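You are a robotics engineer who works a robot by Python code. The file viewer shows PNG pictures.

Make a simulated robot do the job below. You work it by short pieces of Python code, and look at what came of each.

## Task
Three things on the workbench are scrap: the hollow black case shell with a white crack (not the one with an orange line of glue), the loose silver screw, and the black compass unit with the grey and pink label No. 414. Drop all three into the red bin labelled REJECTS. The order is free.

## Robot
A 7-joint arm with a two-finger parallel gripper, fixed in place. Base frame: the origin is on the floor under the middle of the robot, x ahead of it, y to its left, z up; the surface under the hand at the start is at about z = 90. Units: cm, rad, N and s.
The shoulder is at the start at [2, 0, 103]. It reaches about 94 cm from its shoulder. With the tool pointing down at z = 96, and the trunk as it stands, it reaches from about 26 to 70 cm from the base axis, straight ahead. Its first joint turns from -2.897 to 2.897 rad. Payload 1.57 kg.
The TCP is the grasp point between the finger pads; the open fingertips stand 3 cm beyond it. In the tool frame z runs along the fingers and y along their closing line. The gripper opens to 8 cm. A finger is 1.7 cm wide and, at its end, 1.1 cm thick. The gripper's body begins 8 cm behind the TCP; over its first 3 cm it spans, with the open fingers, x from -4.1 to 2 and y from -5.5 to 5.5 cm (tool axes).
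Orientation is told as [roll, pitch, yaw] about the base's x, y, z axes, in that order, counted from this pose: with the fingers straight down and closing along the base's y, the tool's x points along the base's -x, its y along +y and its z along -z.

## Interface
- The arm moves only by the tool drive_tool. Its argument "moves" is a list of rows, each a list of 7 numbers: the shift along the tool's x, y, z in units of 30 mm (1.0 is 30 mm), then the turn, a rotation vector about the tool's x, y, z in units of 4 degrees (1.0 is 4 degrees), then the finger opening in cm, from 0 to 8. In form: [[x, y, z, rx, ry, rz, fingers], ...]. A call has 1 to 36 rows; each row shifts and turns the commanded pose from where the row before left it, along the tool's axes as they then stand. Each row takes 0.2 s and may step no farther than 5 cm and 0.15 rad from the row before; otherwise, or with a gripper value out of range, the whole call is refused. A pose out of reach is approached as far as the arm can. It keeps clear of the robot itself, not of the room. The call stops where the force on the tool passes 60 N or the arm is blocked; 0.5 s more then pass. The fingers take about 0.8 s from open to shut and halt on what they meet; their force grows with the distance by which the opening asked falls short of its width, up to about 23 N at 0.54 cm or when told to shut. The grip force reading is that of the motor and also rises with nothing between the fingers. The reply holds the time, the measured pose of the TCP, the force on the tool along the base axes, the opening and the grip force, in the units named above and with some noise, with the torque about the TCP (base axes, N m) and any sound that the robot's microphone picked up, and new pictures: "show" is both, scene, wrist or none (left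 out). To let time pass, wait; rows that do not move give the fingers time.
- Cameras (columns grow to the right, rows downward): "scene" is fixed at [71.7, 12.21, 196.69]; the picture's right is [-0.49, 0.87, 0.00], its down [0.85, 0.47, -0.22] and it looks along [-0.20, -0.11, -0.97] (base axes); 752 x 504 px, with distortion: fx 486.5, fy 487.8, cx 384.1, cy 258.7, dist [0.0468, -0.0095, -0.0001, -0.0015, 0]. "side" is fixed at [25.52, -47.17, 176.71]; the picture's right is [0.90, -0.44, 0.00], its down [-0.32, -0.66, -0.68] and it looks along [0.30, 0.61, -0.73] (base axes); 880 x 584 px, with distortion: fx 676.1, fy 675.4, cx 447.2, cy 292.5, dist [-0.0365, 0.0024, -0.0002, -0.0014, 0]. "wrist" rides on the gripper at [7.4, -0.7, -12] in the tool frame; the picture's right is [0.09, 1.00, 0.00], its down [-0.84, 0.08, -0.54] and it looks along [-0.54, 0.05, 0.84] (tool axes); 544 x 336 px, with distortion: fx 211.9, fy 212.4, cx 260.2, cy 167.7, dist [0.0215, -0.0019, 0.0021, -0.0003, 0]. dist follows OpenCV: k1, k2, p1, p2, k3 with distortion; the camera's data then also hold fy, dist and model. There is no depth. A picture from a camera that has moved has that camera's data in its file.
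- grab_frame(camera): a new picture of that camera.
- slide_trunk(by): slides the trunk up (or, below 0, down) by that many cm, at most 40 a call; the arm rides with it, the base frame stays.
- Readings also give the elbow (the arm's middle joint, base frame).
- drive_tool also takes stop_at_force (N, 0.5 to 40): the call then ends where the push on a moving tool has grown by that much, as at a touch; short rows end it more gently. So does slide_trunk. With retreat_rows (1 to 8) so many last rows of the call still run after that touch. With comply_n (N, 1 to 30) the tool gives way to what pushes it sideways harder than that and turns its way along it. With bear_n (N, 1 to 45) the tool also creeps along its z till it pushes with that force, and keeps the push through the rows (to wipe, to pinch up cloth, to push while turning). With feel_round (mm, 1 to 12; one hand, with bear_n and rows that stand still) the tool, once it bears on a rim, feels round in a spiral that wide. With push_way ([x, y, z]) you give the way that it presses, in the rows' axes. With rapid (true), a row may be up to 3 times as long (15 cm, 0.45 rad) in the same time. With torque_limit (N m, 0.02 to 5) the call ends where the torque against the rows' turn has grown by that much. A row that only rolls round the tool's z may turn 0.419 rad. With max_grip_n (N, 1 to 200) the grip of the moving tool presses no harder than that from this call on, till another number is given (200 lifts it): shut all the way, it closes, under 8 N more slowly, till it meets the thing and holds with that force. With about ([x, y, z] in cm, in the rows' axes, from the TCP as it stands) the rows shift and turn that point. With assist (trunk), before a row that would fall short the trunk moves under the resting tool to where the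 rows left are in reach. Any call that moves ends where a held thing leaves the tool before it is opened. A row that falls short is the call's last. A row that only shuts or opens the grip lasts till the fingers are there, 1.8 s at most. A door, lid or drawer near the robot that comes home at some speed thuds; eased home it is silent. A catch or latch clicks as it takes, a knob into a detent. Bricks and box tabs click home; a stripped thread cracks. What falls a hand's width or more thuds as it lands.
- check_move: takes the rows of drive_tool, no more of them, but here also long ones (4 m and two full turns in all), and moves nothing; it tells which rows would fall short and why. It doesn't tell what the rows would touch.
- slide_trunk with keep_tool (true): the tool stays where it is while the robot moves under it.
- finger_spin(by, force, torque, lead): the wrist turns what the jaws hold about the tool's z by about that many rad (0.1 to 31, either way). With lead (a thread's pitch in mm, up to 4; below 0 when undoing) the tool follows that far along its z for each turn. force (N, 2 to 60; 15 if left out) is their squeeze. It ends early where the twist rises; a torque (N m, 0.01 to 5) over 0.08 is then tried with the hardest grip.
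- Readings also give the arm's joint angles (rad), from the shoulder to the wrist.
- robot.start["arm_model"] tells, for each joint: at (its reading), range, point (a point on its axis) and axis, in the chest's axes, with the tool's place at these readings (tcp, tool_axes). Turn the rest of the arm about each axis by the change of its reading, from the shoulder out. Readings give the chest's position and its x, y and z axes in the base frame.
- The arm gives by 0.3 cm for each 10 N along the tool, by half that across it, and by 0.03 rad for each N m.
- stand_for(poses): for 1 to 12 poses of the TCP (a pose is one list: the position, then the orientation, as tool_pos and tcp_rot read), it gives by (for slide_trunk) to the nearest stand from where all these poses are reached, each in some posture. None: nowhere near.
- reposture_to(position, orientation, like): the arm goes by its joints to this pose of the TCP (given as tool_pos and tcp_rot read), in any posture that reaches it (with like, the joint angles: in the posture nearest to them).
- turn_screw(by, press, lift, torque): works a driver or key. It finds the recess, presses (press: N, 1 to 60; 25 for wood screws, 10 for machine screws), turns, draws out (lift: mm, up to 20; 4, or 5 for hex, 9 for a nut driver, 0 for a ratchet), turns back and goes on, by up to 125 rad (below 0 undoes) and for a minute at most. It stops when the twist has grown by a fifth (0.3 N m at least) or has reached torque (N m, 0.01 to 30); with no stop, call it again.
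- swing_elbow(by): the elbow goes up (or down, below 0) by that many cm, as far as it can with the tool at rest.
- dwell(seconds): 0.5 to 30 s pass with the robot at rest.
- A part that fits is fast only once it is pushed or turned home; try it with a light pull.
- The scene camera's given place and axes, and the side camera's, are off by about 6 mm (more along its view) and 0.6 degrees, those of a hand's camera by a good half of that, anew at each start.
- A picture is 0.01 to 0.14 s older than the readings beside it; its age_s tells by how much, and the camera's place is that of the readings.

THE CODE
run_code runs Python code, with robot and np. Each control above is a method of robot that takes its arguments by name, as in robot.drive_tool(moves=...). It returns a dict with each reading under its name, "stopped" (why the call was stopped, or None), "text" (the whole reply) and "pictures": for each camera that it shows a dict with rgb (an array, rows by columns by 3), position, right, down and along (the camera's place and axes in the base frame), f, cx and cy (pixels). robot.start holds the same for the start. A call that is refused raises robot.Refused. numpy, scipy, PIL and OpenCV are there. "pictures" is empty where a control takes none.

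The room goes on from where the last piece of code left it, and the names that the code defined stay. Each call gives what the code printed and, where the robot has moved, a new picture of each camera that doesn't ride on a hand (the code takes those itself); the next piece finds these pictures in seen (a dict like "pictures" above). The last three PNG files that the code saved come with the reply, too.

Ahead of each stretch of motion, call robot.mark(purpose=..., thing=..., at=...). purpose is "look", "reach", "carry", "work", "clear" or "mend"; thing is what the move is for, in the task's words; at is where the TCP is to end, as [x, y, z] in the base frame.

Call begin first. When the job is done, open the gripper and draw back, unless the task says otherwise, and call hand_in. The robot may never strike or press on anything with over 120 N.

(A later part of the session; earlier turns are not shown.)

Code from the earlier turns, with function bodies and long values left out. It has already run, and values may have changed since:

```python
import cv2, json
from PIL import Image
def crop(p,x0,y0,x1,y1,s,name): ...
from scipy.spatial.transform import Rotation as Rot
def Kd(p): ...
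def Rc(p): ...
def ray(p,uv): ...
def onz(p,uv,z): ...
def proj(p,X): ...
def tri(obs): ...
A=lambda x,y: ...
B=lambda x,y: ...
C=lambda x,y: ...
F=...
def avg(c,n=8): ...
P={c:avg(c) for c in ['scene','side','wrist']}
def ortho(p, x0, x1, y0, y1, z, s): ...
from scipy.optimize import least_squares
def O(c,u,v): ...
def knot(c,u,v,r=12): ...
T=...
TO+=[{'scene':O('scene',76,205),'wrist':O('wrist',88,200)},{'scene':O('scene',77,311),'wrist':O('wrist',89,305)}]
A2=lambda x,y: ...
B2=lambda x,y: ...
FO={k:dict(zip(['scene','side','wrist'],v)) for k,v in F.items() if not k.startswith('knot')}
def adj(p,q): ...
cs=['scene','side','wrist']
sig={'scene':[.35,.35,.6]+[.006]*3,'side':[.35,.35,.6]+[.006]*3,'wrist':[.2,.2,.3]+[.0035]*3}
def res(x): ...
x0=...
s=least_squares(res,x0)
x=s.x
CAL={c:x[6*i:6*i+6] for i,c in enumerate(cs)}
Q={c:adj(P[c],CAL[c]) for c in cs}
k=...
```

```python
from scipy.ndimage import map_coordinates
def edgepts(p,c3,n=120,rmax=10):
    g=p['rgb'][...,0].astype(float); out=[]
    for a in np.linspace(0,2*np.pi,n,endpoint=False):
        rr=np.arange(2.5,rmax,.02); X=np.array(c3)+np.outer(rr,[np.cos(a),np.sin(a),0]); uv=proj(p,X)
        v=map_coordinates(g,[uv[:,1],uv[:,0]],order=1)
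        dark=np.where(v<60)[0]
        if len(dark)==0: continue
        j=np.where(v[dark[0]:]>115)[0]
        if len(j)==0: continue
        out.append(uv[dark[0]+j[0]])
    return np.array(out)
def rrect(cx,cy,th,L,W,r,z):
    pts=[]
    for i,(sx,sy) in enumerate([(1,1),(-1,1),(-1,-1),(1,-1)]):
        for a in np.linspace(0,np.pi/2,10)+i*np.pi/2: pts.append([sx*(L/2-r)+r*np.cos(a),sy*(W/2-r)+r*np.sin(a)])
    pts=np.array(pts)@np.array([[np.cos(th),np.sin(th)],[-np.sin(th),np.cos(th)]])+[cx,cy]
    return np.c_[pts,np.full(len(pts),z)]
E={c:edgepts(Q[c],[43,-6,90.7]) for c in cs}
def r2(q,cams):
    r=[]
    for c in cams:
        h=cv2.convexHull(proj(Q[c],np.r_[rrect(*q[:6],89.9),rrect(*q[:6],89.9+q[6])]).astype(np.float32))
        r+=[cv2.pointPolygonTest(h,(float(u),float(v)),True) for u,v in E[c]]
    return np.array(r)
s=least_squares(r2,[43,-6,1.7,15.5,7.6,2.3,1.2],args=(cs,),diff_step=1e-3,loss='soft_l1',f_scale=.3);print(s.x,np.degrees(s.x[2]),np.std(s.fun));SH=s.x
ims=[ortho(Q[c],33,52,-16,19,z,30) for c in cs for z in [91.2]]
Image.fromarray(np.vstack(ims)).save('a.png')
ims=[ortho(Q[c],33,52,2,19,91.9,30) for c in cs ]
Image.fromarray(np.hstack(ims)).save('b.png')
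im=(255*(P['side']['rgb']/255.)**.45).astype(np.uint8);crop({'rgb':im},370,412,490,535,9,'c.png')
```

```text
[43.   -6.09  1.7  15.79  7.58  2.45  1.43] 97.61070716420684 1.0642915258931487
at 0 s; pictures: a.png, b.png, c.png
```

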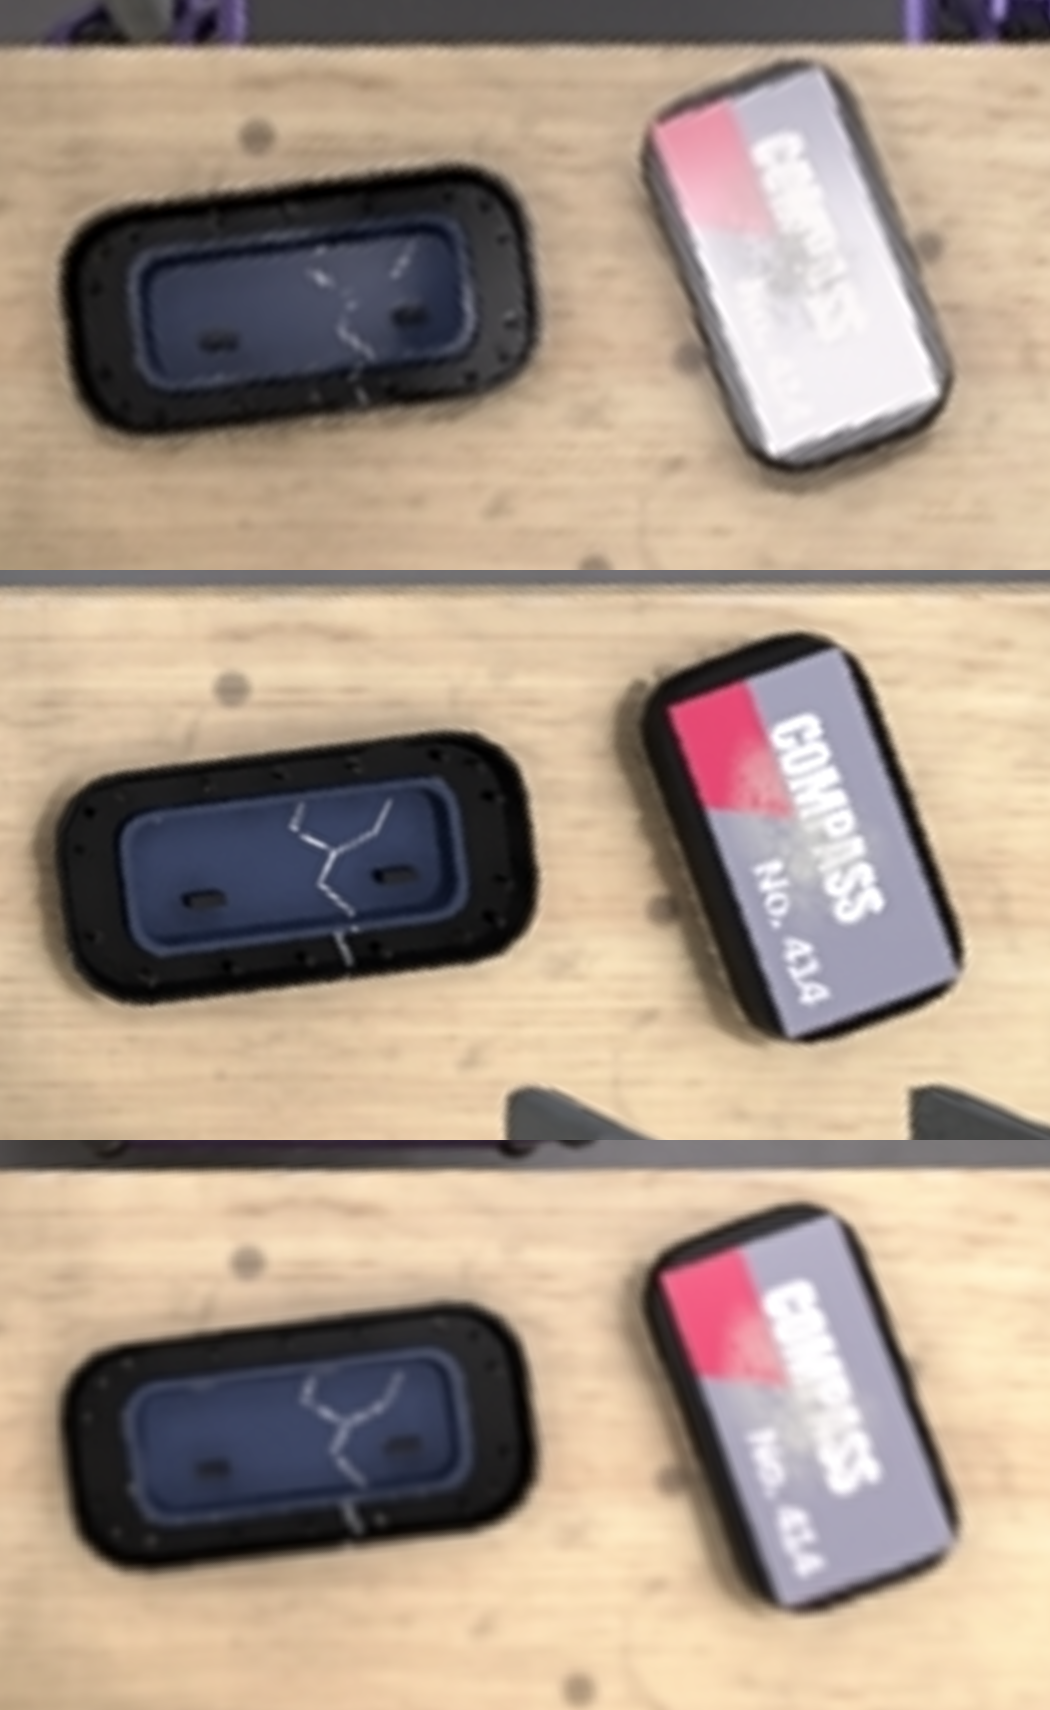

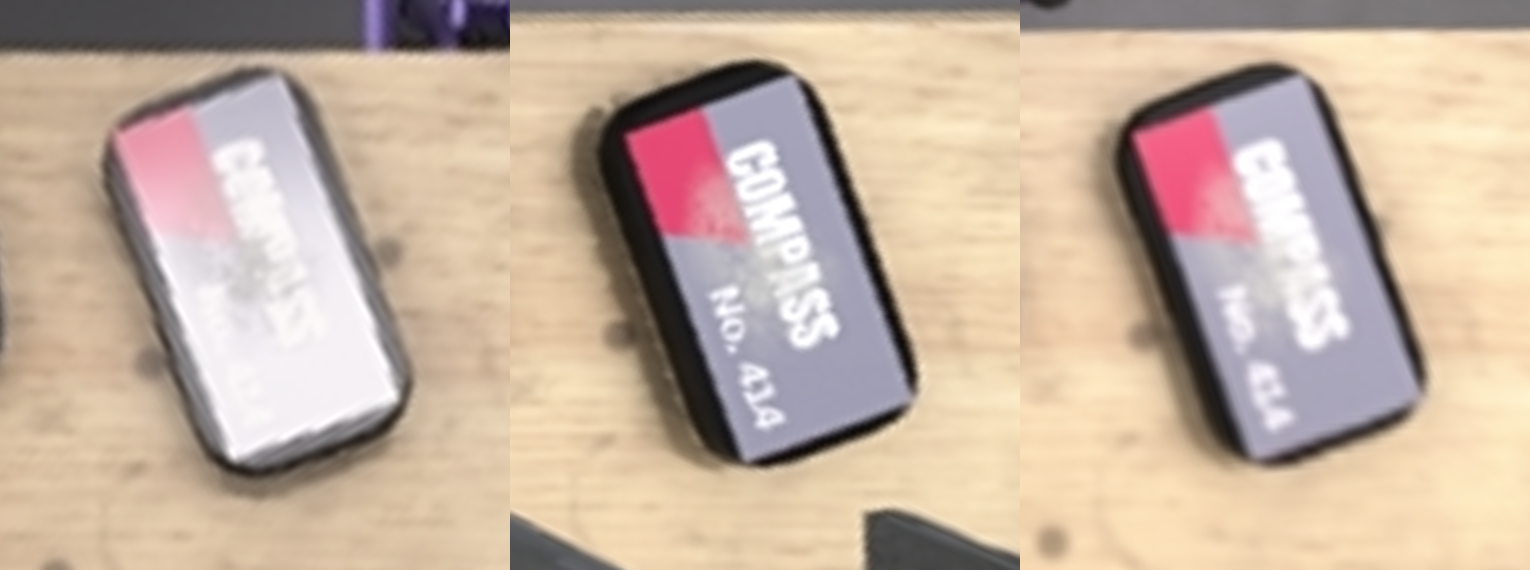

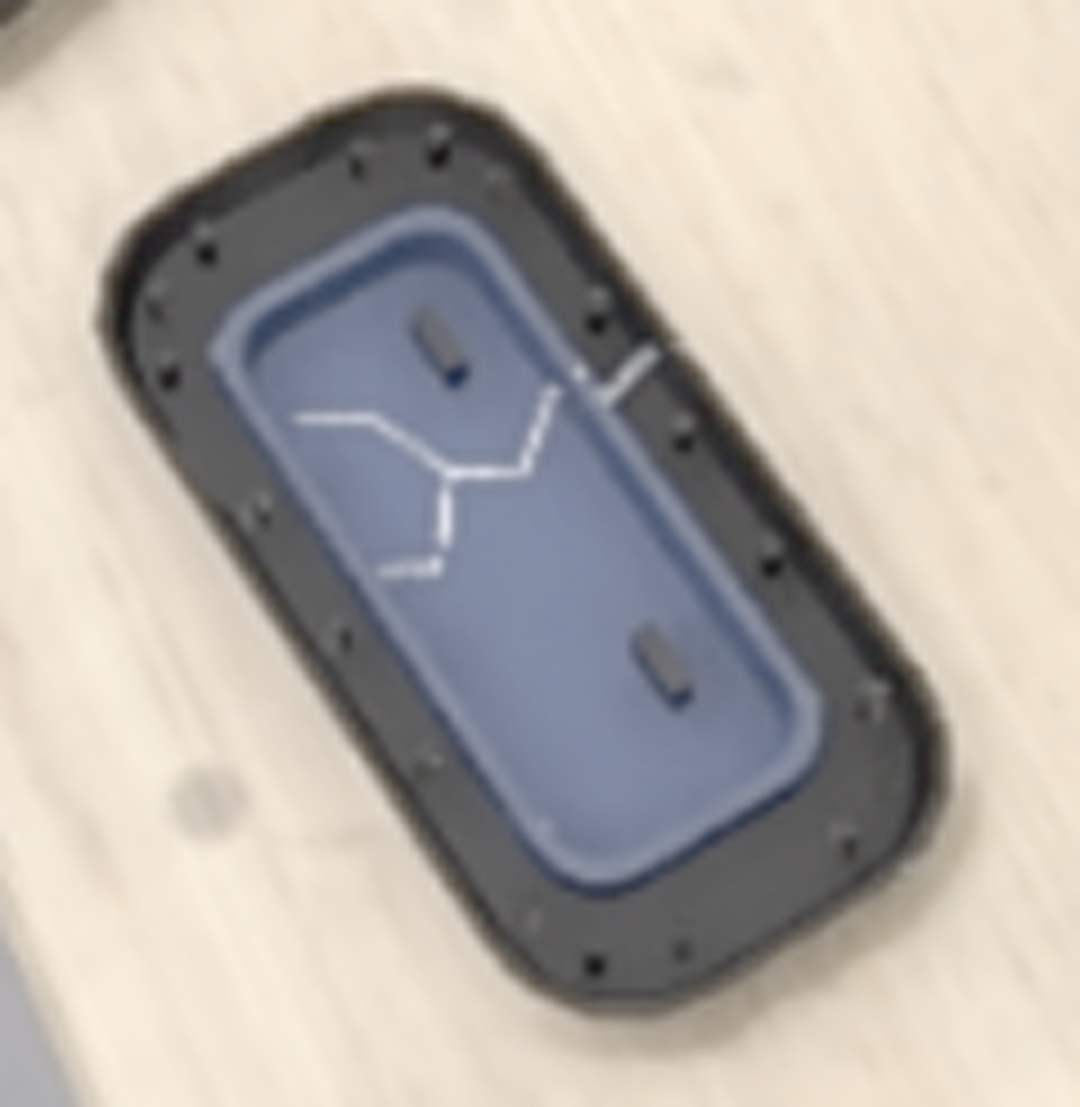

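```python
from scipy.spatial.transform import Slerp
from scipy.interpolate import BSpline
R0=np.diag([-1.,1,-1])
def RM(rpy): return Rot.from_euler('xyz',rpy).as_matrix()@R0
def D(r,p,y): return np.radians([r,p,y])
def pose(n=6):
    rs=[robot.grab_frame(camera='wrist') for _ in range(n)]
    if 'tool_pos' not in rs[0]: return np.array(LAST['tool_pos'],float),np.array(LAST['tcp_rot'],float)
    return np.mean([r['tool_pos'] for r in rs],0),np.mean([r['tcp_rot'] for r in rs],0)
LAST=robot.start
def torows(p0,e0,ps,es,gs):
    rows=[];p=np.array(p0,float);R=RM(e0)
    for q,e,g in zip(ps,es,gs):
        Rn=RM(e); rows.append([*(R.T@(q-p)/3),*(Rot.from_matrix(R.T@Rn).as_rotvec()/np.radians(4)),float(g)]); p=np.array(q);R=Rn
    return [[float(v) for v in r] for r in rows]
def path(ctrl,vmax=4.0,wmax=.125,ramp=3):
    # ctrl: rows of [x,y,z,roll,pitch,yaw]; smooth B-spline, eased at both ends
    c=np.array(ctrl,float);k=min(2,len(c)-1);t=np.r_[[0]*k,np.linspace(0,1,len(c)-k+1),[1]*k]
    S=BSpline(t,c,k)(np.linspace(0,1,600))
    rr=Rot.from_euler('xyz',S[:,3:]);dw=(rr[:-1].inv()*rr[1:]).magnitude()
    d=np.r_[0,np.cumsum(np.maximum(np.linalg.norm(np.diff(S[:,:3],axis=0),axis=1)/vmax,dw/wmax))]
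    n=1
    while True:
        w=np.array([min(1,(i+1)/(ramp+1),(n-i)/(ramp+1)) for i in range(n)])
        if w.sum()>=d[-1]: break
        n+=1
    u=np.cumsum(w)/w.sum()*d[-1]
    return np.array([np.interp(u,d,S[:,j]) for j in range(6)]).T
def plan(ctrl,g,start=None,**kw):
    p,e=pose() if start is None else (np.array(start[:3]),np.array(start[3:]))
    S=path([[*p,*e]]+ctrl,**kw)
    gs=np.full(len(S),g) if np.isscalar(g) else g(len(S))
    return torows(p,e,S[:,:3],S[:,3:],gs),S
print(robot.grab_frame(camera='wrist').keys(), pose())
for x_,z_,pt in [(82,98,-30),(82,98,-35),(83,98,-35),(83,98,-40),(84,97,-40),(80,110,-35),(79,98,-25)]:
    print(x_,z_,pt,robot.stand_for(poses=[[x_,6.2,z_,*D(0,pt,0)]])['text'])
rows,S=plan([[60,6,112,*D(0,-20,0)],[80,6.2,110,*D(0,-35,0)],[82.5,6.2,98,*D(0,-35,0)]],8)
print(len(rows),robot.check_move(moves=rows)['text'])
```

```text
dict_keys(['stopped', 'text', 'taken', 'pictures']) (array([ 42.88,  -9.55, 121.5 ]), array([0., 0., 0.]))
82 98 -30 by: None
82 98 -35 by: None
83 98 -35 by: None
83 98 -40 by: None
84 97 -40 by: None
80 110 -35 by: None
79 98 -25 by: None
17 every row is in reach
at 0 s; pictures: scene, side
```

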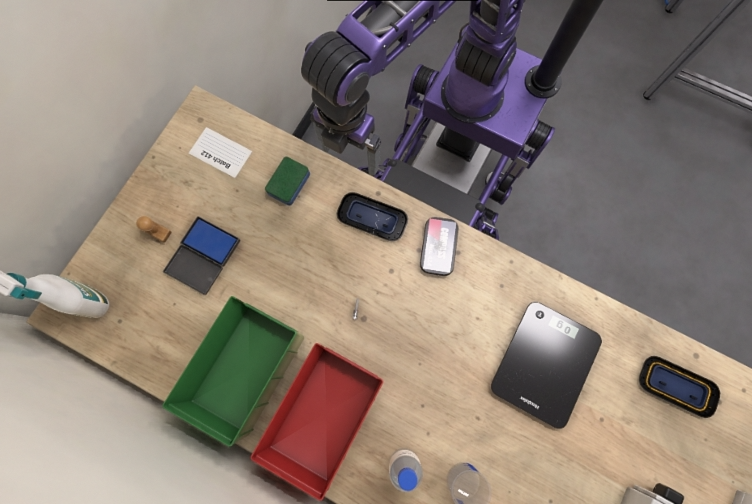

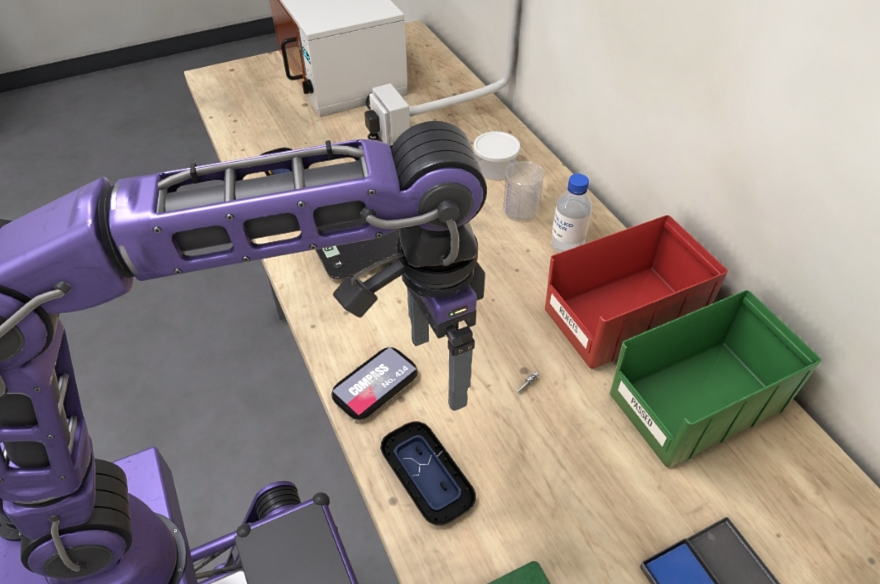

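```python
for x_,z_,pt in [(60,98,0),(63,93.2,0),(70,98,-35),(76,98,-35),(79,98,-35),(80,98,-45),(82,98,-45),(82,98,-55),(70,98,35)]:
    print(x_,z_,pt,robot.stand_for(poses=[[x_,6.2,z_,*[float(v) for v in D(0,pt,0)]]])['text'])
for x_,z_,pt in [(82,98,-25),(82,98,-30),(84,98,-35),(85,98,-35),(85,98,-40),(87,98,-40)]:
    rows,S=plan([[60,6,112,*D(0,-20,0)],[78,6.2,108,*D(0,pt,0)],[x_,6.2,z_,*D(0,pt,0)]],8)
    print(x_,z_,pt,len(rows),robot.check_move(moves=rows)['text'])
```

```text
60 98 0 by: 0.0
63 93.2 0 by: 0.0
70 98 -35 by: 0.0
76 98 -35 by: 0.0
79 98 -35 by: 0.0
80 98 -45 by: 0.0
82 98 -45 by: 0.0
82 98 -55 by: 0.0
70 98 35 by: None
82 98 -25 16 would fall short: row 14 (row 14: the arm is stretched; short by 2.1 cm and 0.0 rad; no clear posture reaches the last pose from here; it does with the tool turned by [0.332, -0.367, 0.157] rad about the base axes; with assist the robot looks for a place from which the rows are in reach)
82 98 -30 16 every row is in reach
84 98 -35 17 every row is in reach
85 98 -35 17 would fall short: row 17 (row 17: the arm is stretched; short by 0.8 cm and 0.0 rad; the last pose is in reach with the trunk moved by 5.0 cm; with assist the robot looks for a place from which the rows are in reach)
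85 98 -40 17 every row is in reach
87 98 -40 17 would fall short: row 17 (row 17: the arm is stretched; short by 1.1 cm and 0.0 rad; the last pose is in reach with the trunk moved by 5.0 cm; with assist the robot looks for a place from which the rows are in reach)
at 0 s; pictures: scene, side
```

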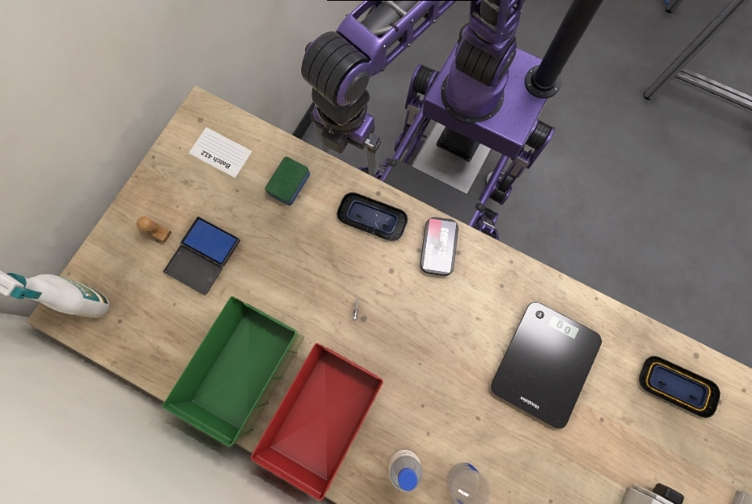

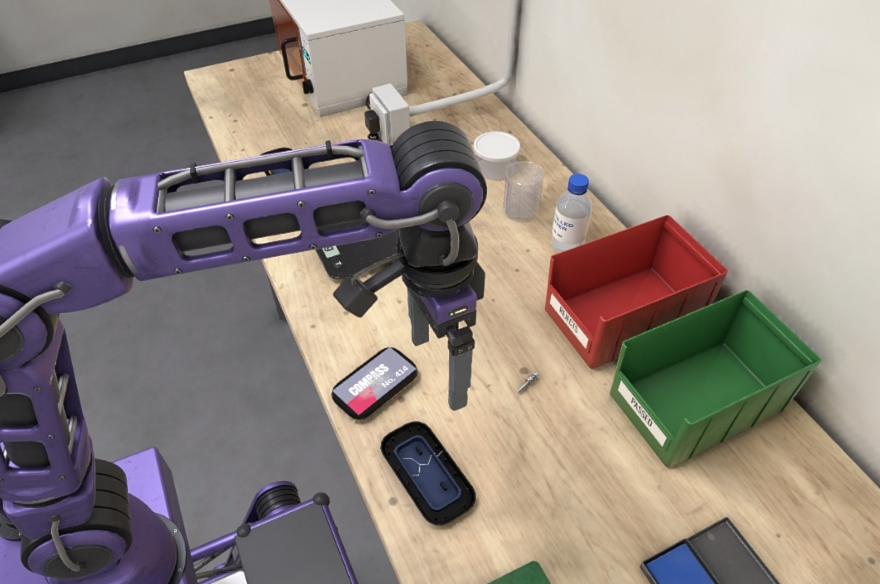

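```python
CMD=np.array([*robot.start['tool_pos'],*robot.start['tcp_rot']],float)
def pose(n=0): return np.array(LAST['tool_pos'],float),np.array(LAST['tcp_rot'],float)
def run(rows,**kw):
    global LAST
    LAST=robot.drive_tool(moves=rows,**kw); print(LAST['text']); return LAST
eC=D(0,-20,20.6); zC=RM(eC)[:,2]
gC=np.array([41.9,10.55,91.2])-2.3*zC
pre=gC-4.5*zC
rows,S=plan([[*(pre-12*zC+[3,0,0]),*eC],[*pre,*eC]],8)
print(gC,pre,len(rows),robot.check_move(moves=rows)['text'])
robot.mark(purpose='reach',thing='black compass unit No. 414',at=gC.tolist())
run(rows)
W1=avg('wrist');S1=avg('side');N1=avg('scene')
crop(W1,100,0,440,250,4,'a.png')
crop(S1,290,250,490,450,5,'b.png')
```

```text
[41.16 10.27 93.36] [39.72  9.73 97.59] 11 every row is in reach
clock: 4.8
tool_pos: [39.72, 9.54, 97.68]
tcp_rot: [-0.005, -0.348, 0.354]
ft_force: [-0.1, -0.2, 0.0]
ft_torque: [0.02, -0.02, -0.03]
grip_width: 8.0
finger_force: 0.0
joint angles: [1.506, 0.148, 1.801, 2.318, -0.241, 0.522, 0.108]
elbow: [5.81, -4.26, 138.71]
joints allow a turn about the tool's z of: [0.349, -4.014]
trunk travel left (down, up): [-4.5, 7.0]
chest position: [0.03, -0.09, 103.03]
chest axes: [[1.0, 0.0, 0.0001], [0.0, 1.0, 0.0001], [-0.0001, -0.0001, 1.0]]
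at 5 s; pictures: scene, side, a.png, b.png
```

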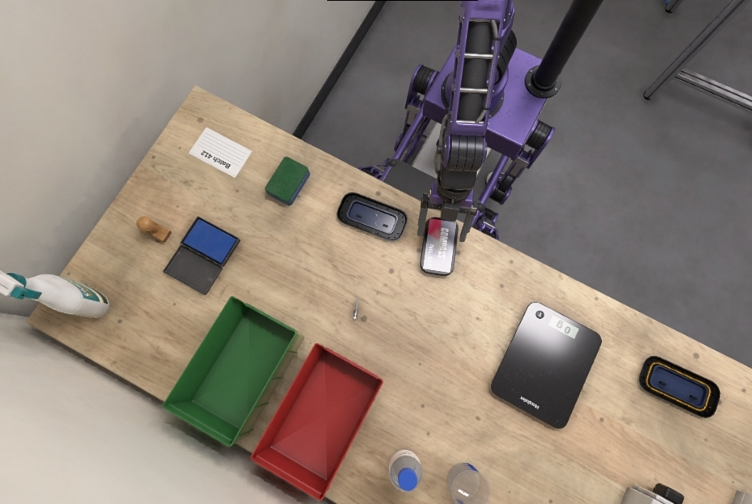

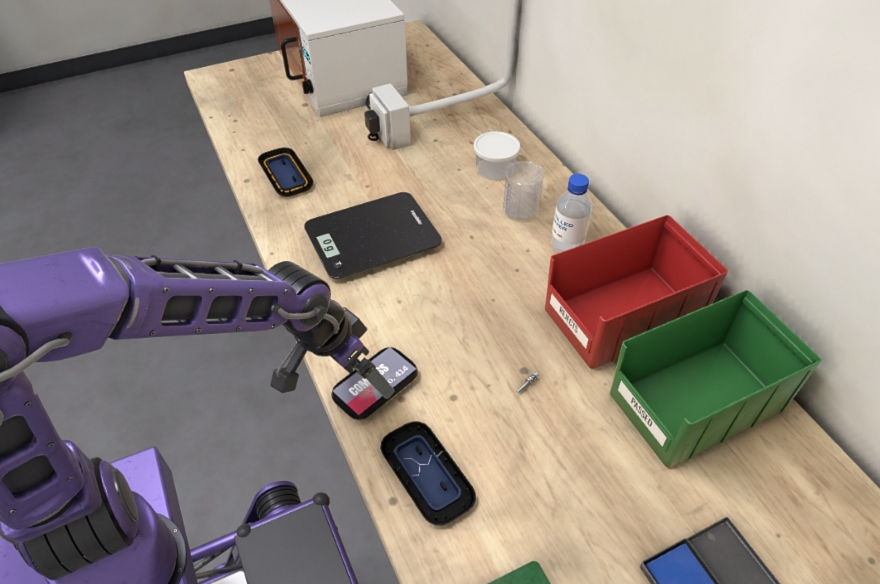

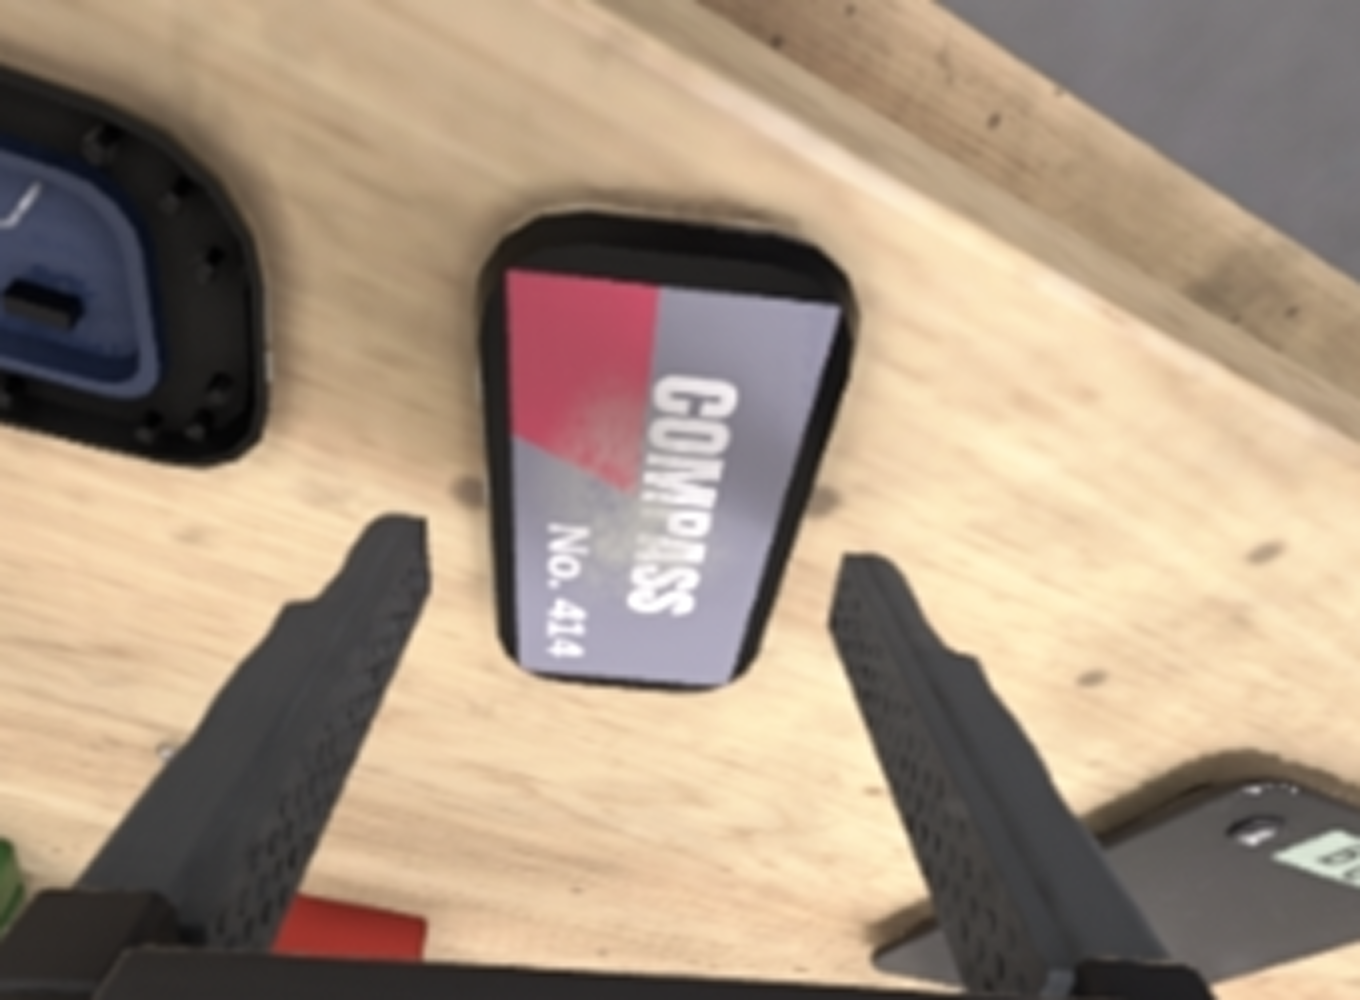

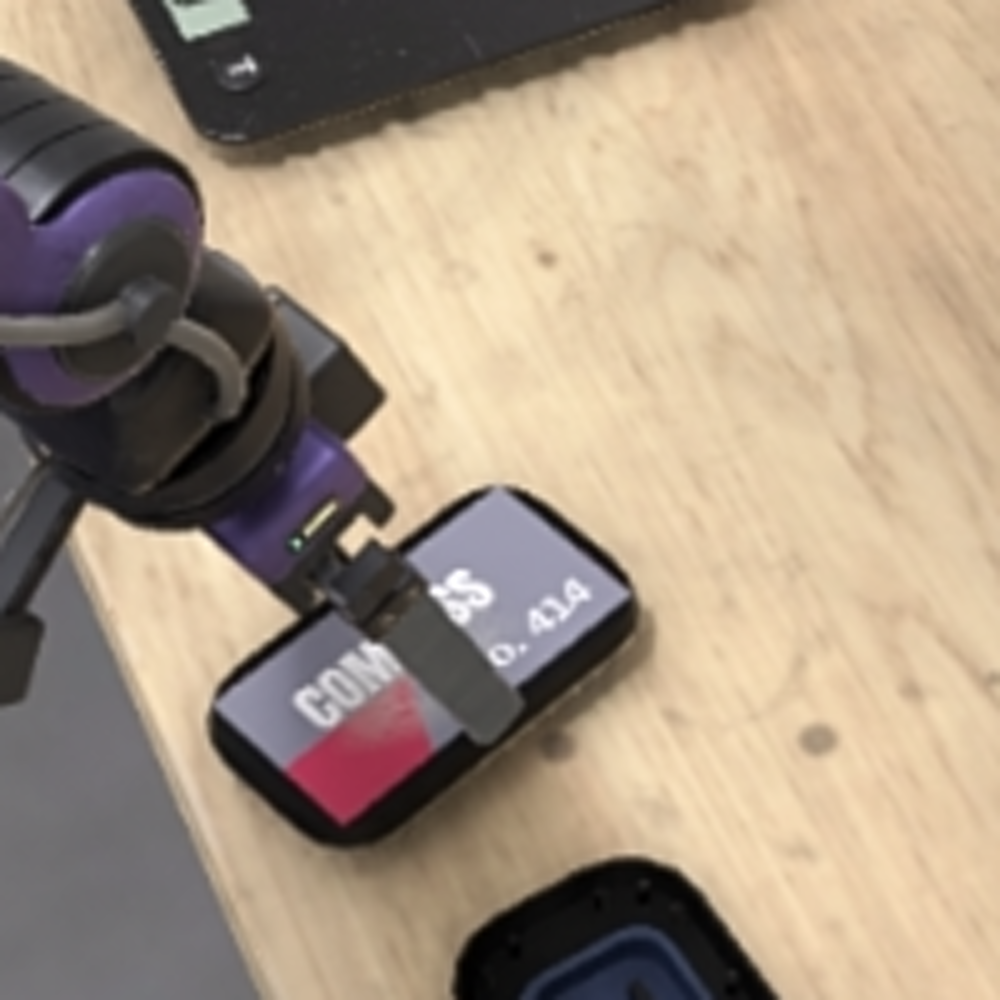

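```python
A4=lambda x,y:(100+(x+.5)/4-.5,(y+.5)/4-.5)
P['w1']=W1
for k,uv in {'lab_pink':(506,269),'lab_2':(840,307),'lab_3':(731,684),'lab_4':(520,668)}.items(): FO[k]['w1']=A4(*uv)
TO[3]['w1']=np.array(A4(1266,552)); TO[10]['w1']=np.array(A4(873,792))
Qw=adj(W1,CAL['wrist'])
for uv in [(1266,552),(1093,678),(873,792)]: print(onz(Qw,A4(*uv),89.9))
for k in ['lab_pink','lab_2','lab_3','lab_4']: print(k,onz(Qw,FO[k]['w1'],91.9))
p,e=pose();R=RM(e)
for t in [(.85,-4,3),(-.85,-4,3),(.85,4,3),(-.85,4,3)]:
    print(t,(proj(Qw,p+R@t)[0]-[100,0]+.5)*4-.5,(proj(W1,p+R@t)[0]-[100,0]+.5)*4-.5)
print(R.T@(W1['position']-p), RM(robot.start['tcp_rot']).T@(P['wrist']['position']-robot.start['tool_pos']))
```

```text
[37.1  26.59 89.9 ]
[43.11 27.08 89.9 ]
[52.31 25.56 89.9 ]
lab_pink [37.63  5.92 91.9 ]
lab_2 [35.59 11.64 91.9 ]
lab_3 [46.48 15.68 91.9 ]
lab_4 [48.64  9.94 91.9 ]
(0.85, -4, 3) [423.92 510.22] [424.45 510.18]
(-0.85, -4, 3) [427.69 589.76] [428.31 590.79]
(0.85, 4, 3) [836.46 545.88] [842.95 546.61]
(-0.85, 4, 3) [818.53 621.46] [824.48 623.26]
[  7.27  -0.53 -12.07] [  7.16  -0.51 -12.05]
at 5 s; pictures: none, as the robot has not moved
```

```python
TO[2]['w1']=np.array(A4(1266,552)); TO[3]['w1']=np.array(A4(1093,678))
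POSE={'wrist':(np.array(robot.start['tool_pos']),np.array(robot.start['tcp_rot'])),'w1':pose()}
# nominal wrist camera in tool frame
Rt=np.mean([Rc(P[c])@RM(POSE[c][1]) for c in POSE],0); Rt=Rot.from_matrix(Rt).as_matrix()
WT=dict(P['wrist']);WT['position']=np.array([7.22,-.52,-12.06]);WT['right'],WT['down'],WT['along']=Rt
def wcam(img,q,ps,dq=np.zeros(6)):
    t=adj(WT,q);R=Rot.from_rotvec(dq[3:]).as_matrix()@RM(ps[1]);r=dict(img)
    r['position']=ps[0]+dq[:3]+R@t['position'];r['right'],r['down'],r['along']=Rc(t)@R.T;return r
FT=[((1,-4),A4(425,518)),((-1,-4),A4(430,585)),((1,4),A4(843,553)),((-1,4),A4(829,622))]
def BA():
    ws=list(POSE)
    def cams(x):
        Q={c:adj(P[c],x[6*i:6*i+6]) for i,c in enumerate(cs[:2])}
        for i,w in enumerate(ws): Q[w]=wcam(P[w],x[12:18],POSE[w],x[20+6*i:26+6*i])
        return Q
    def res(x):
        Q=cams(x);z=x[18]; r=[x[6*i:6*i+6]/sig[c] for i,c in enumerate(cs)]+[[(z-90)/.6,(x[19]-.8)/.15]]
        for i,w in enumerate(ws): r.append(x[20+6*i:26+6*i]/([.07]*3+[.002]*3))
        t=adj(WT,x[12:18])
        for (sx,y),uv in FT: r.append((proj(t,[sx*x[19],y,3])[0]-uv)/.6)
        k=20+6*len(ws)
        for t in TO:
            for c,uv in t.items(): r.append((proj(Q[c],[x[k],x[k+1],z])[0]-uv)/.35)
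            k+=2
        for n,t in FO.items():
            for c,uv in t.items(): r.append((proj(Q[c],x[k:k+3])[0]-uv)/.6)
            k+=3
        return np.concatenate(r)
    x0=np.concatenate([np.zeros(18),[90,.8],np.zeros(6*len(ws))]+[onz(P['scene'],t['scene'],90)[:2] for t in TO]+[tri([(P[c],uv) for c,uv in t.items()])[0] for t in FO.values()])
    s=least_squares(res,x0);x=s.x
    print('cost',s.cost,len(s.fun)-len(x),'table',x[18],np.sqrt(np.linalg.inv(s.jac.T@s.jac)[18,18]),x[19])
    for i,c in enumerate(cs): print(c,x[6*i:6*i+3],np.degrees(x[6*i+3:6*i+6]))
    for i,w in enumerate(ws): print(w,x[20+6*i:23+6*i],np.degrees(x[23+6*i:26+6*i]))
    k=20+6*len(ws)+2*len(TO);X={n:x[k+3*i:k+3*i+3] for i,n in enumerate(FO)}
    return x,cams(x),X
xb,Q,X=BA()
for n in X: print(n,X[n])
cc=np.mean([X[k] for k in ['lab_pink','lab_2','lab_3','lab_4']],0);d=X['lab_3']+X['lab_4']-X['lab_2']-X['lab_pink'];print(cc,np.degrees(np.arctan2(d[1],d[0])))
Image.fromarray(ortho(Q['w1'],33,52,2,19,cc[2],50)).save('a.png')
```

```text
cost 30.004831070675312 87 table 89.80444737691833 0.1462277183361383 0.7368780276979724
scene [ 0.24 -0.07  0.05] [ 0.27 -0.29 -0.68]
side [0.31 0.28 0.51] [ 0.32 -0.19  0.07]
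wrist [-0.05 -0.1  -0.07] [ 0.09 -0.15 -0.18]
wrist [0.07 0.04 0.03] [ 0.02 -0.06 -0.07]
w1 [-0.08 -0.04 -0.02] [0.06 0.05 0.04]
lab_pink [37.56  5.83 91.94]
lab_2 [35.6  11.47 91.86]
lab_3 [46.41 15.48 91.84]
lab_4 [48.44  9.79 91.89]
screw_tip [60.95  0.24 90.4 ]
screw_head [65.3   1.82 90.65]
crack [42.73 -4.28 89.97]
peg1 [44.2  -8.81 90.4 ]
peg2 [43.45 -2.34 90.45]
red_fr [ 73.2   -0.93 102.5 ]
red_fl [ 73.48  13.26 102.26]
red_br [ 96.39  -1.26 102.15]
red_bl [ 96.49  13.45 101.98]
gr_br [ 96.3  -20.26 102.32]
gr_bl [ 96.43  -5.64 102.17]
[42.   10.64 91.88] 20.158303011194977
at 5 s; pictures: a.png
```

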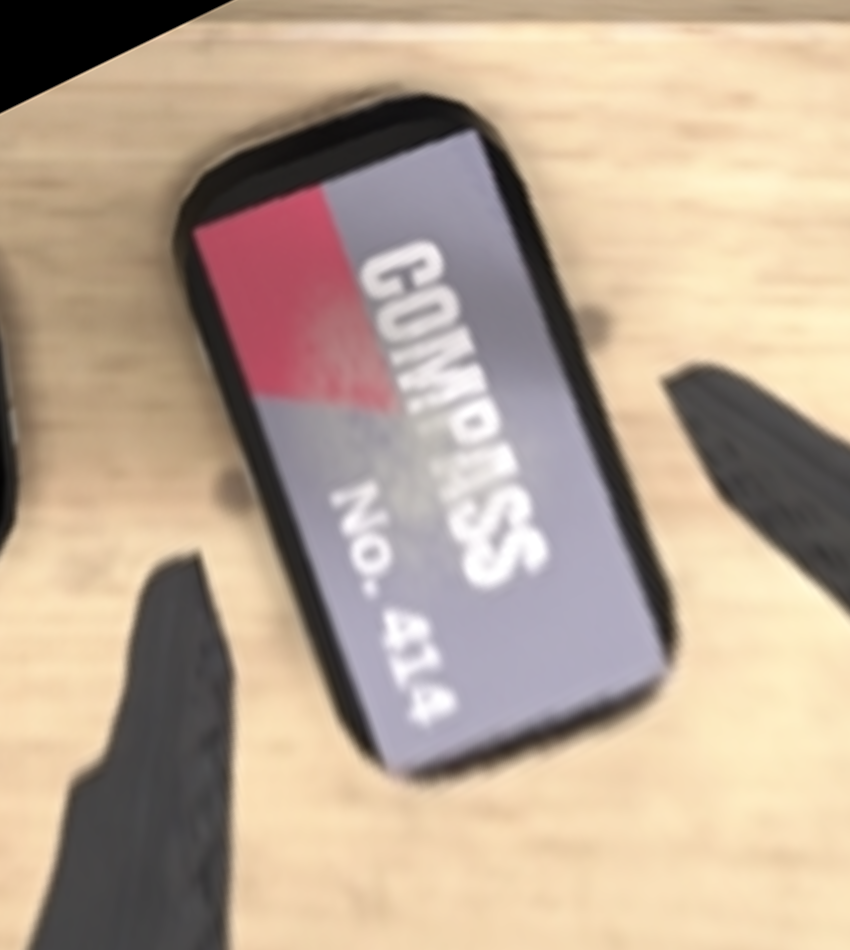

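```python
eC=D(0,-20,20.2); zC=RM(eC)[:,2]
gC=np.array([42.03,10.62,91.1])-2.3*zC
rows,S=plan([[*gC,*eC]],8,vmax=1.6,ramp=1)
r=run(rows,stop_at_force=6)
if not r['stopped']:
    run([[0,0,0,0,0,0,0]])
W=avg('wrist',3);crop(W,100,0,440,250,3,'a.png')
```

```text
clock: 7.2
tool_pos: [41.36, 10.47, 93.15]
tcp_rot: [0.004, -0.35, 0.357]
ft_force: [0.5, -0.6, -0.8]
ft_torque: [0.03, 0.0, -0.02]
grip_width: 8.0
finger_force: 0.1
joint angles: [0.787, 0.222, 1.101, 2.321, -0.435, 0.398, 0.286]
elbow: [11.08, -4.56, 137.89]
joints allow a turn about the tool's z of: [3.142, -4.014]
trunk travel left (down, up): [-4.5, 7.0]
chest position: [0.04, -0.07, 103.02]
chest axes: [[1.0, 0.0, 0.0001], [0.0, 1.0, -0.0001], [-0.0001, 0.0001, 1.0]]
clock: 8.1
tool_pos: [41.36, 10.43, 93.16]
tcp_rot: [0.004, -0.35, 0.357]
ft_force: [0.3, -0.1, -0.4]
mean force: [0.42, 0.09, 0.25]
ft_torque: [0.0, -0.04, 0.03]
grip_width: 7.53
finger_force: 22.8
joint angles: [0.791, 0.22, 1.103, 2.323, -0.431, 0.396, 0.283]
elbow: [10.87, -4.46, 137.92]
joints allow a turn about the tool's z of: [3.142, -4.014]
trunk travel left (down, up): [-4.5, 7.0]
chest position: [0.04, -0.08, 103.02]
chest axes: [[1.0, 0.0, 0.0], [0.0, 1.0, 0.0], [0.0, 0.0, 1.0]]
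at 8 s; pictures: scene, side, a.png
```

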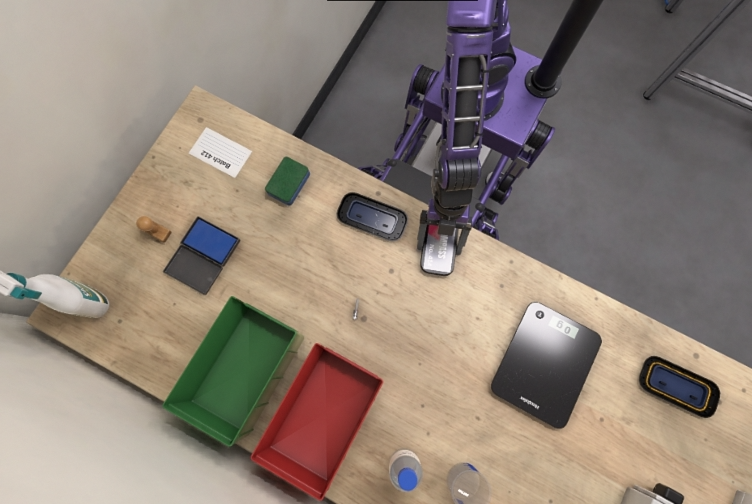

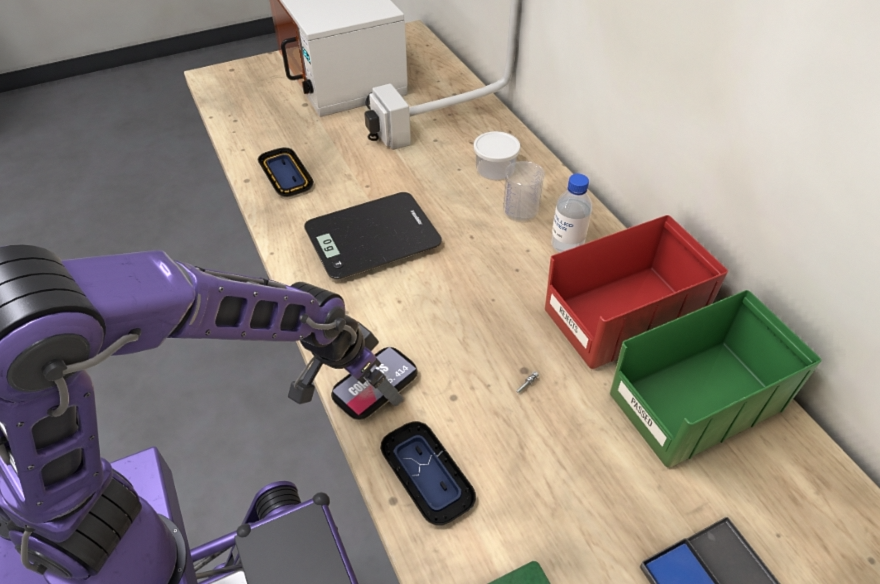

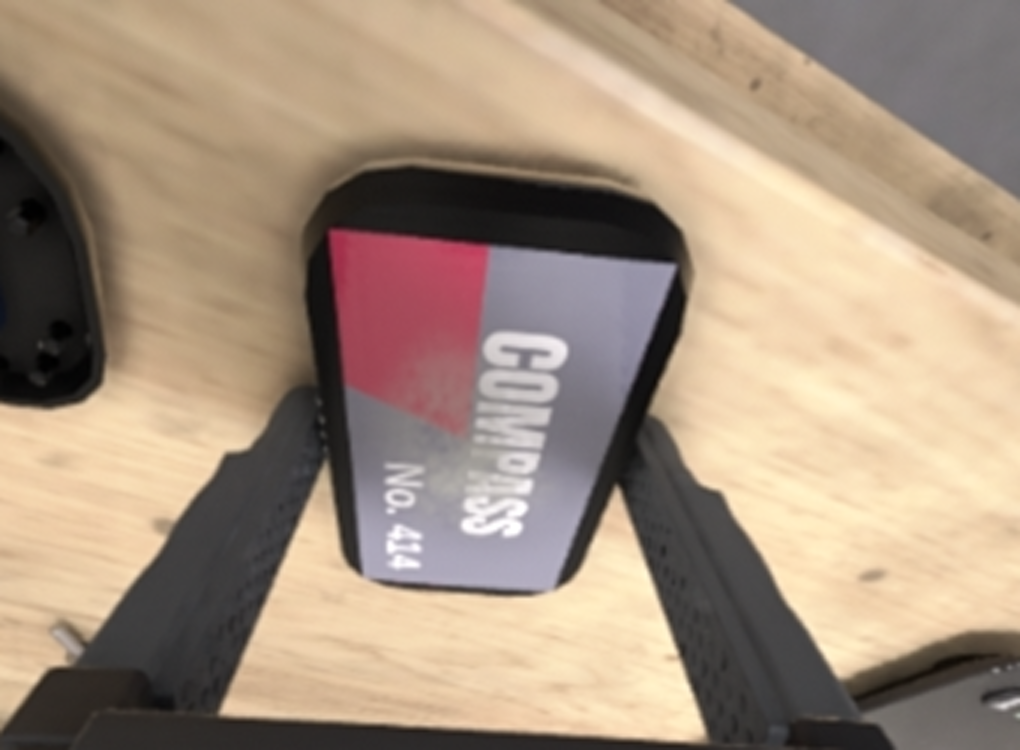

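```python
W=avg('wrist',10);S2=avg('side');N2=avg('scene')
def gam(p,g=.55): return {'rgb':(255*(p['rgb']/255.)**g).astype(np.uint8)}
crop(gam(W),180,100,340,190,8,'a.png')
crop(gam(S2),325,335,430,430,9,'b.png')
crop(gam(N2),405,205,480,285,11,'c.png')
```

```text
at 8 s; pictures: a.png, b.png, c.png
```

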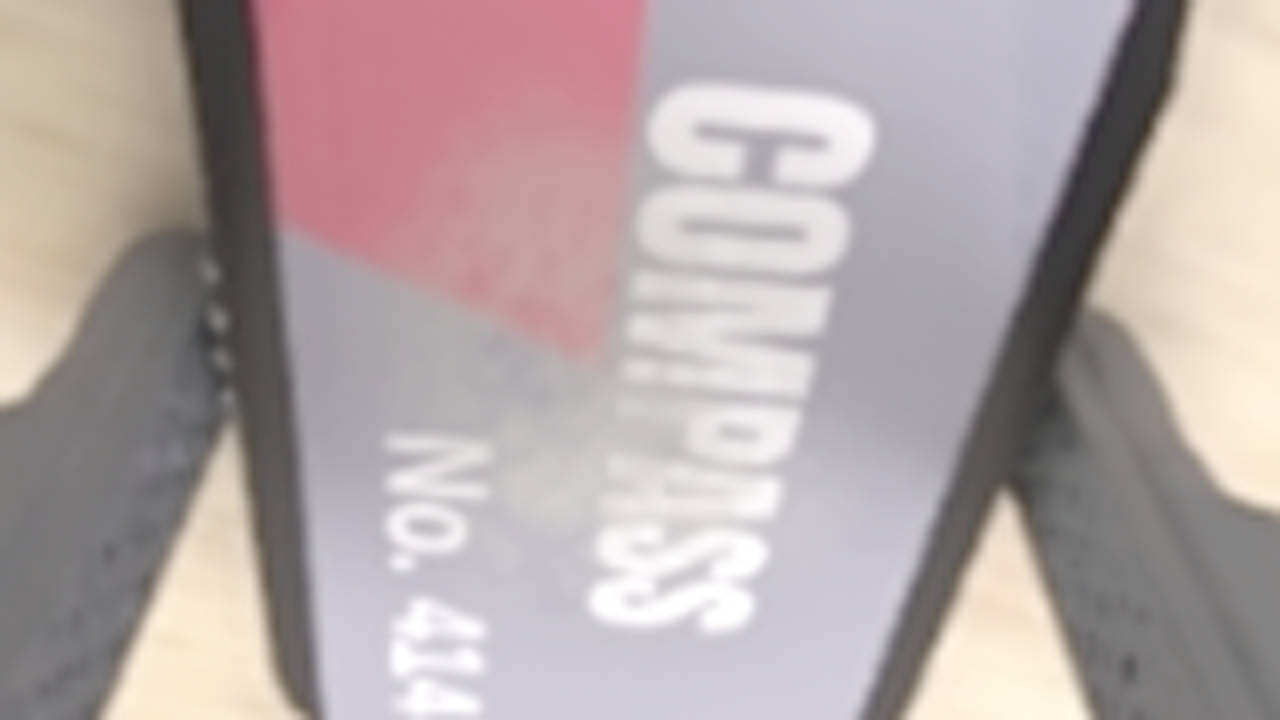

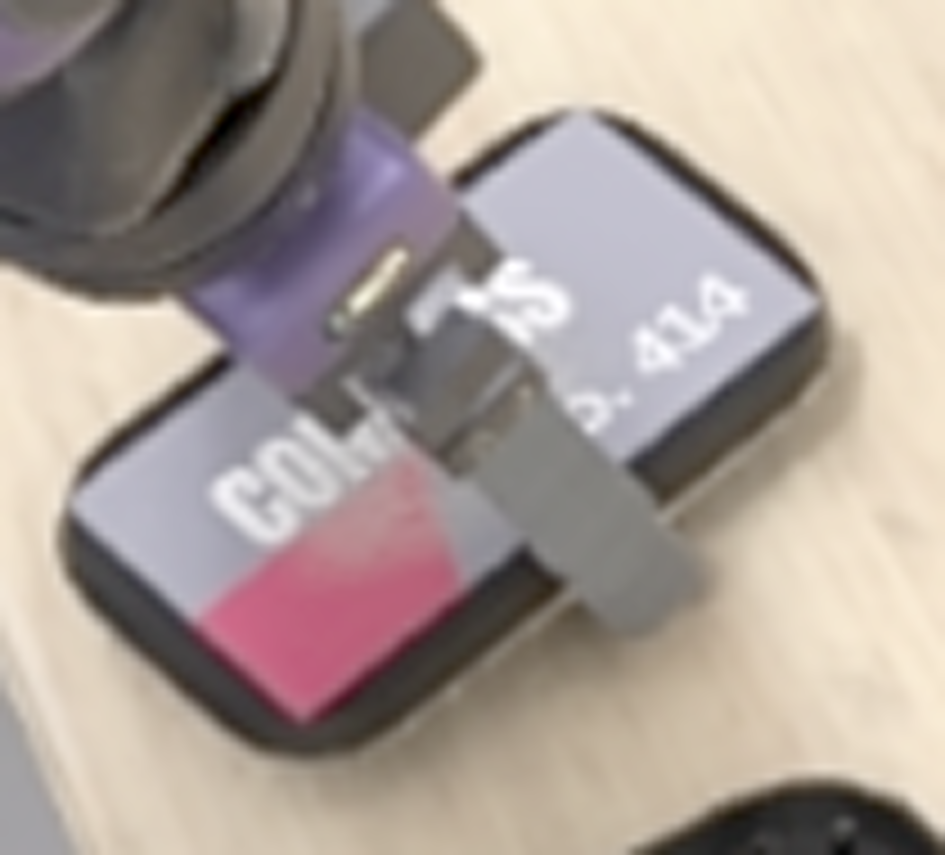

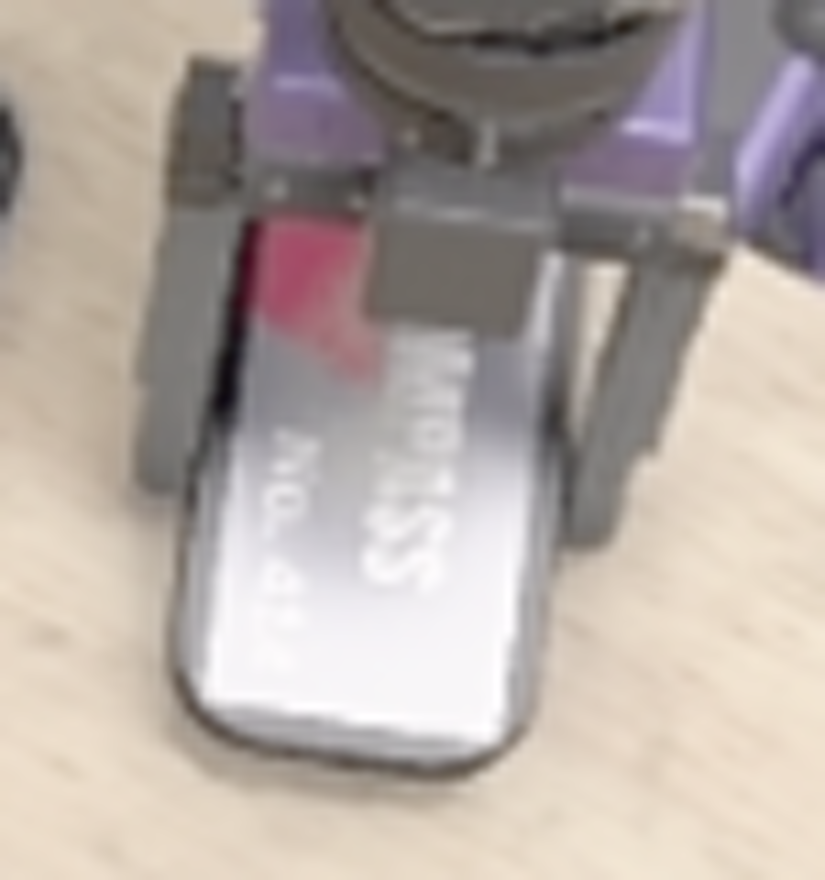

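```python
for n,(a,b) in {'front top L':((912,385),(90,377)),'front top R':((700,270),(219,535)),'floor back L':((708,800),(396,324))}.items():
    print(n,*tri([(Q['scene'],A2(*a)),(Q['side'],B2(*b))]))
print('front bottom',onz(Q['side'],B2(76,447),89.85),onz(Q['side'],B2(213,625),89.85))
print('floor',onz(Q['scene'],A2(483,665),90.2),onz(Q['scene'],A2(708,800),90.2),onz(Q['scene'],A2(697,283),90.2))
print('bottle cap',*tri([(Q['scene'],A2(1031,798)),(Q['side'],B2(177,58))]))
p,e=pose()
eB=D(0,-39,0); tB=np.array([84,6.15,96.8])
rows,S=plan([[p[0]+.5,p[1],101,*e],[58,6.6,109,*D(0,-27,3)],[78,6.15,108,*eB],[*tB,*eB]],0,vmax=3.3)
print(np.c_[S[:,:3],np.degrees(S[:,3:])]);print(robot.check_move(moves=rows)['text'])
```

```text
front top L [73.19 12.08 96.9 ] [[-0.0, -0.0], [-0.1, -0.0]]
front top R [73.32  0.01 96.9 ] [[0.0, -0.0], [0.0, -0.0]]
floor back L [95.81 12.65 90.46] [[-0.0, -0.0], [-0.1, -0.0]]
front bottom [73.83 13.06 89.85] [73.83 -0.69 89.85]
floor [95.77 -0.66 90.2 ] [95.86 12.66 90.2 ] [74.12 -0.62 90.2 ]
bottle cap [ 85.79  24.92 105.01] [[-0.1, 0.0], [-0.2, -0.0]]
[[ 41.43  10.42  93.97   0.23 -20.06  20.43]
 [ 41.71  10.38  95.56   0.23 -20.14  20.23]
 [ 42.49  10.23  97.86   0.22 -20.42  19.53]
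 [ 44.17   9.86 100.59   0.19 -21.09  17.84]
 [ 46.45   9.33 102.83   0.16 -22.04  15.46]
 [ 49.11   8.71 104.57   0.13 -23.17  12.62]
 [ 51.98   8.06 105.93   0.09 -24.43   9.66]
 [ 54.98   7.51 107.01   0.06 -25.86   7.11]
 [ 58.09   7.07 107.8    0.03 -27.43   5.03]
 [ 61.28   6.74 108.3    0.01 -29.13   3.42]
 [ 64.5    6.51 108.54   0.   -30.94   2.26]
 [ 67.74   6.38 108.51   0.   -32.84   1.54]
 [ 70.95   6.31 108.1    0.   -34.69   1.08]
 [ 74.02   6.25 107.07   0.   -36.24   0.69]
 [ 76.82   6.21 105.46   0.   -37.43   0.39]
 [ 79.28   6.18 103.36   0.   -38.26   0.19]
 [ 81.4    6.16 100.9    0.   -38.75   0.06]
 [ 82.78   6.15  98.9    0.   -38.94   0.01]
 [ 83.61   6.15  97.51   0.   -38.99   0.  ]
 [ 84.     6.15  96.8    0.   -39.     0.  ]]
every row is in reach
at 8 s; pictures: scene, side
```

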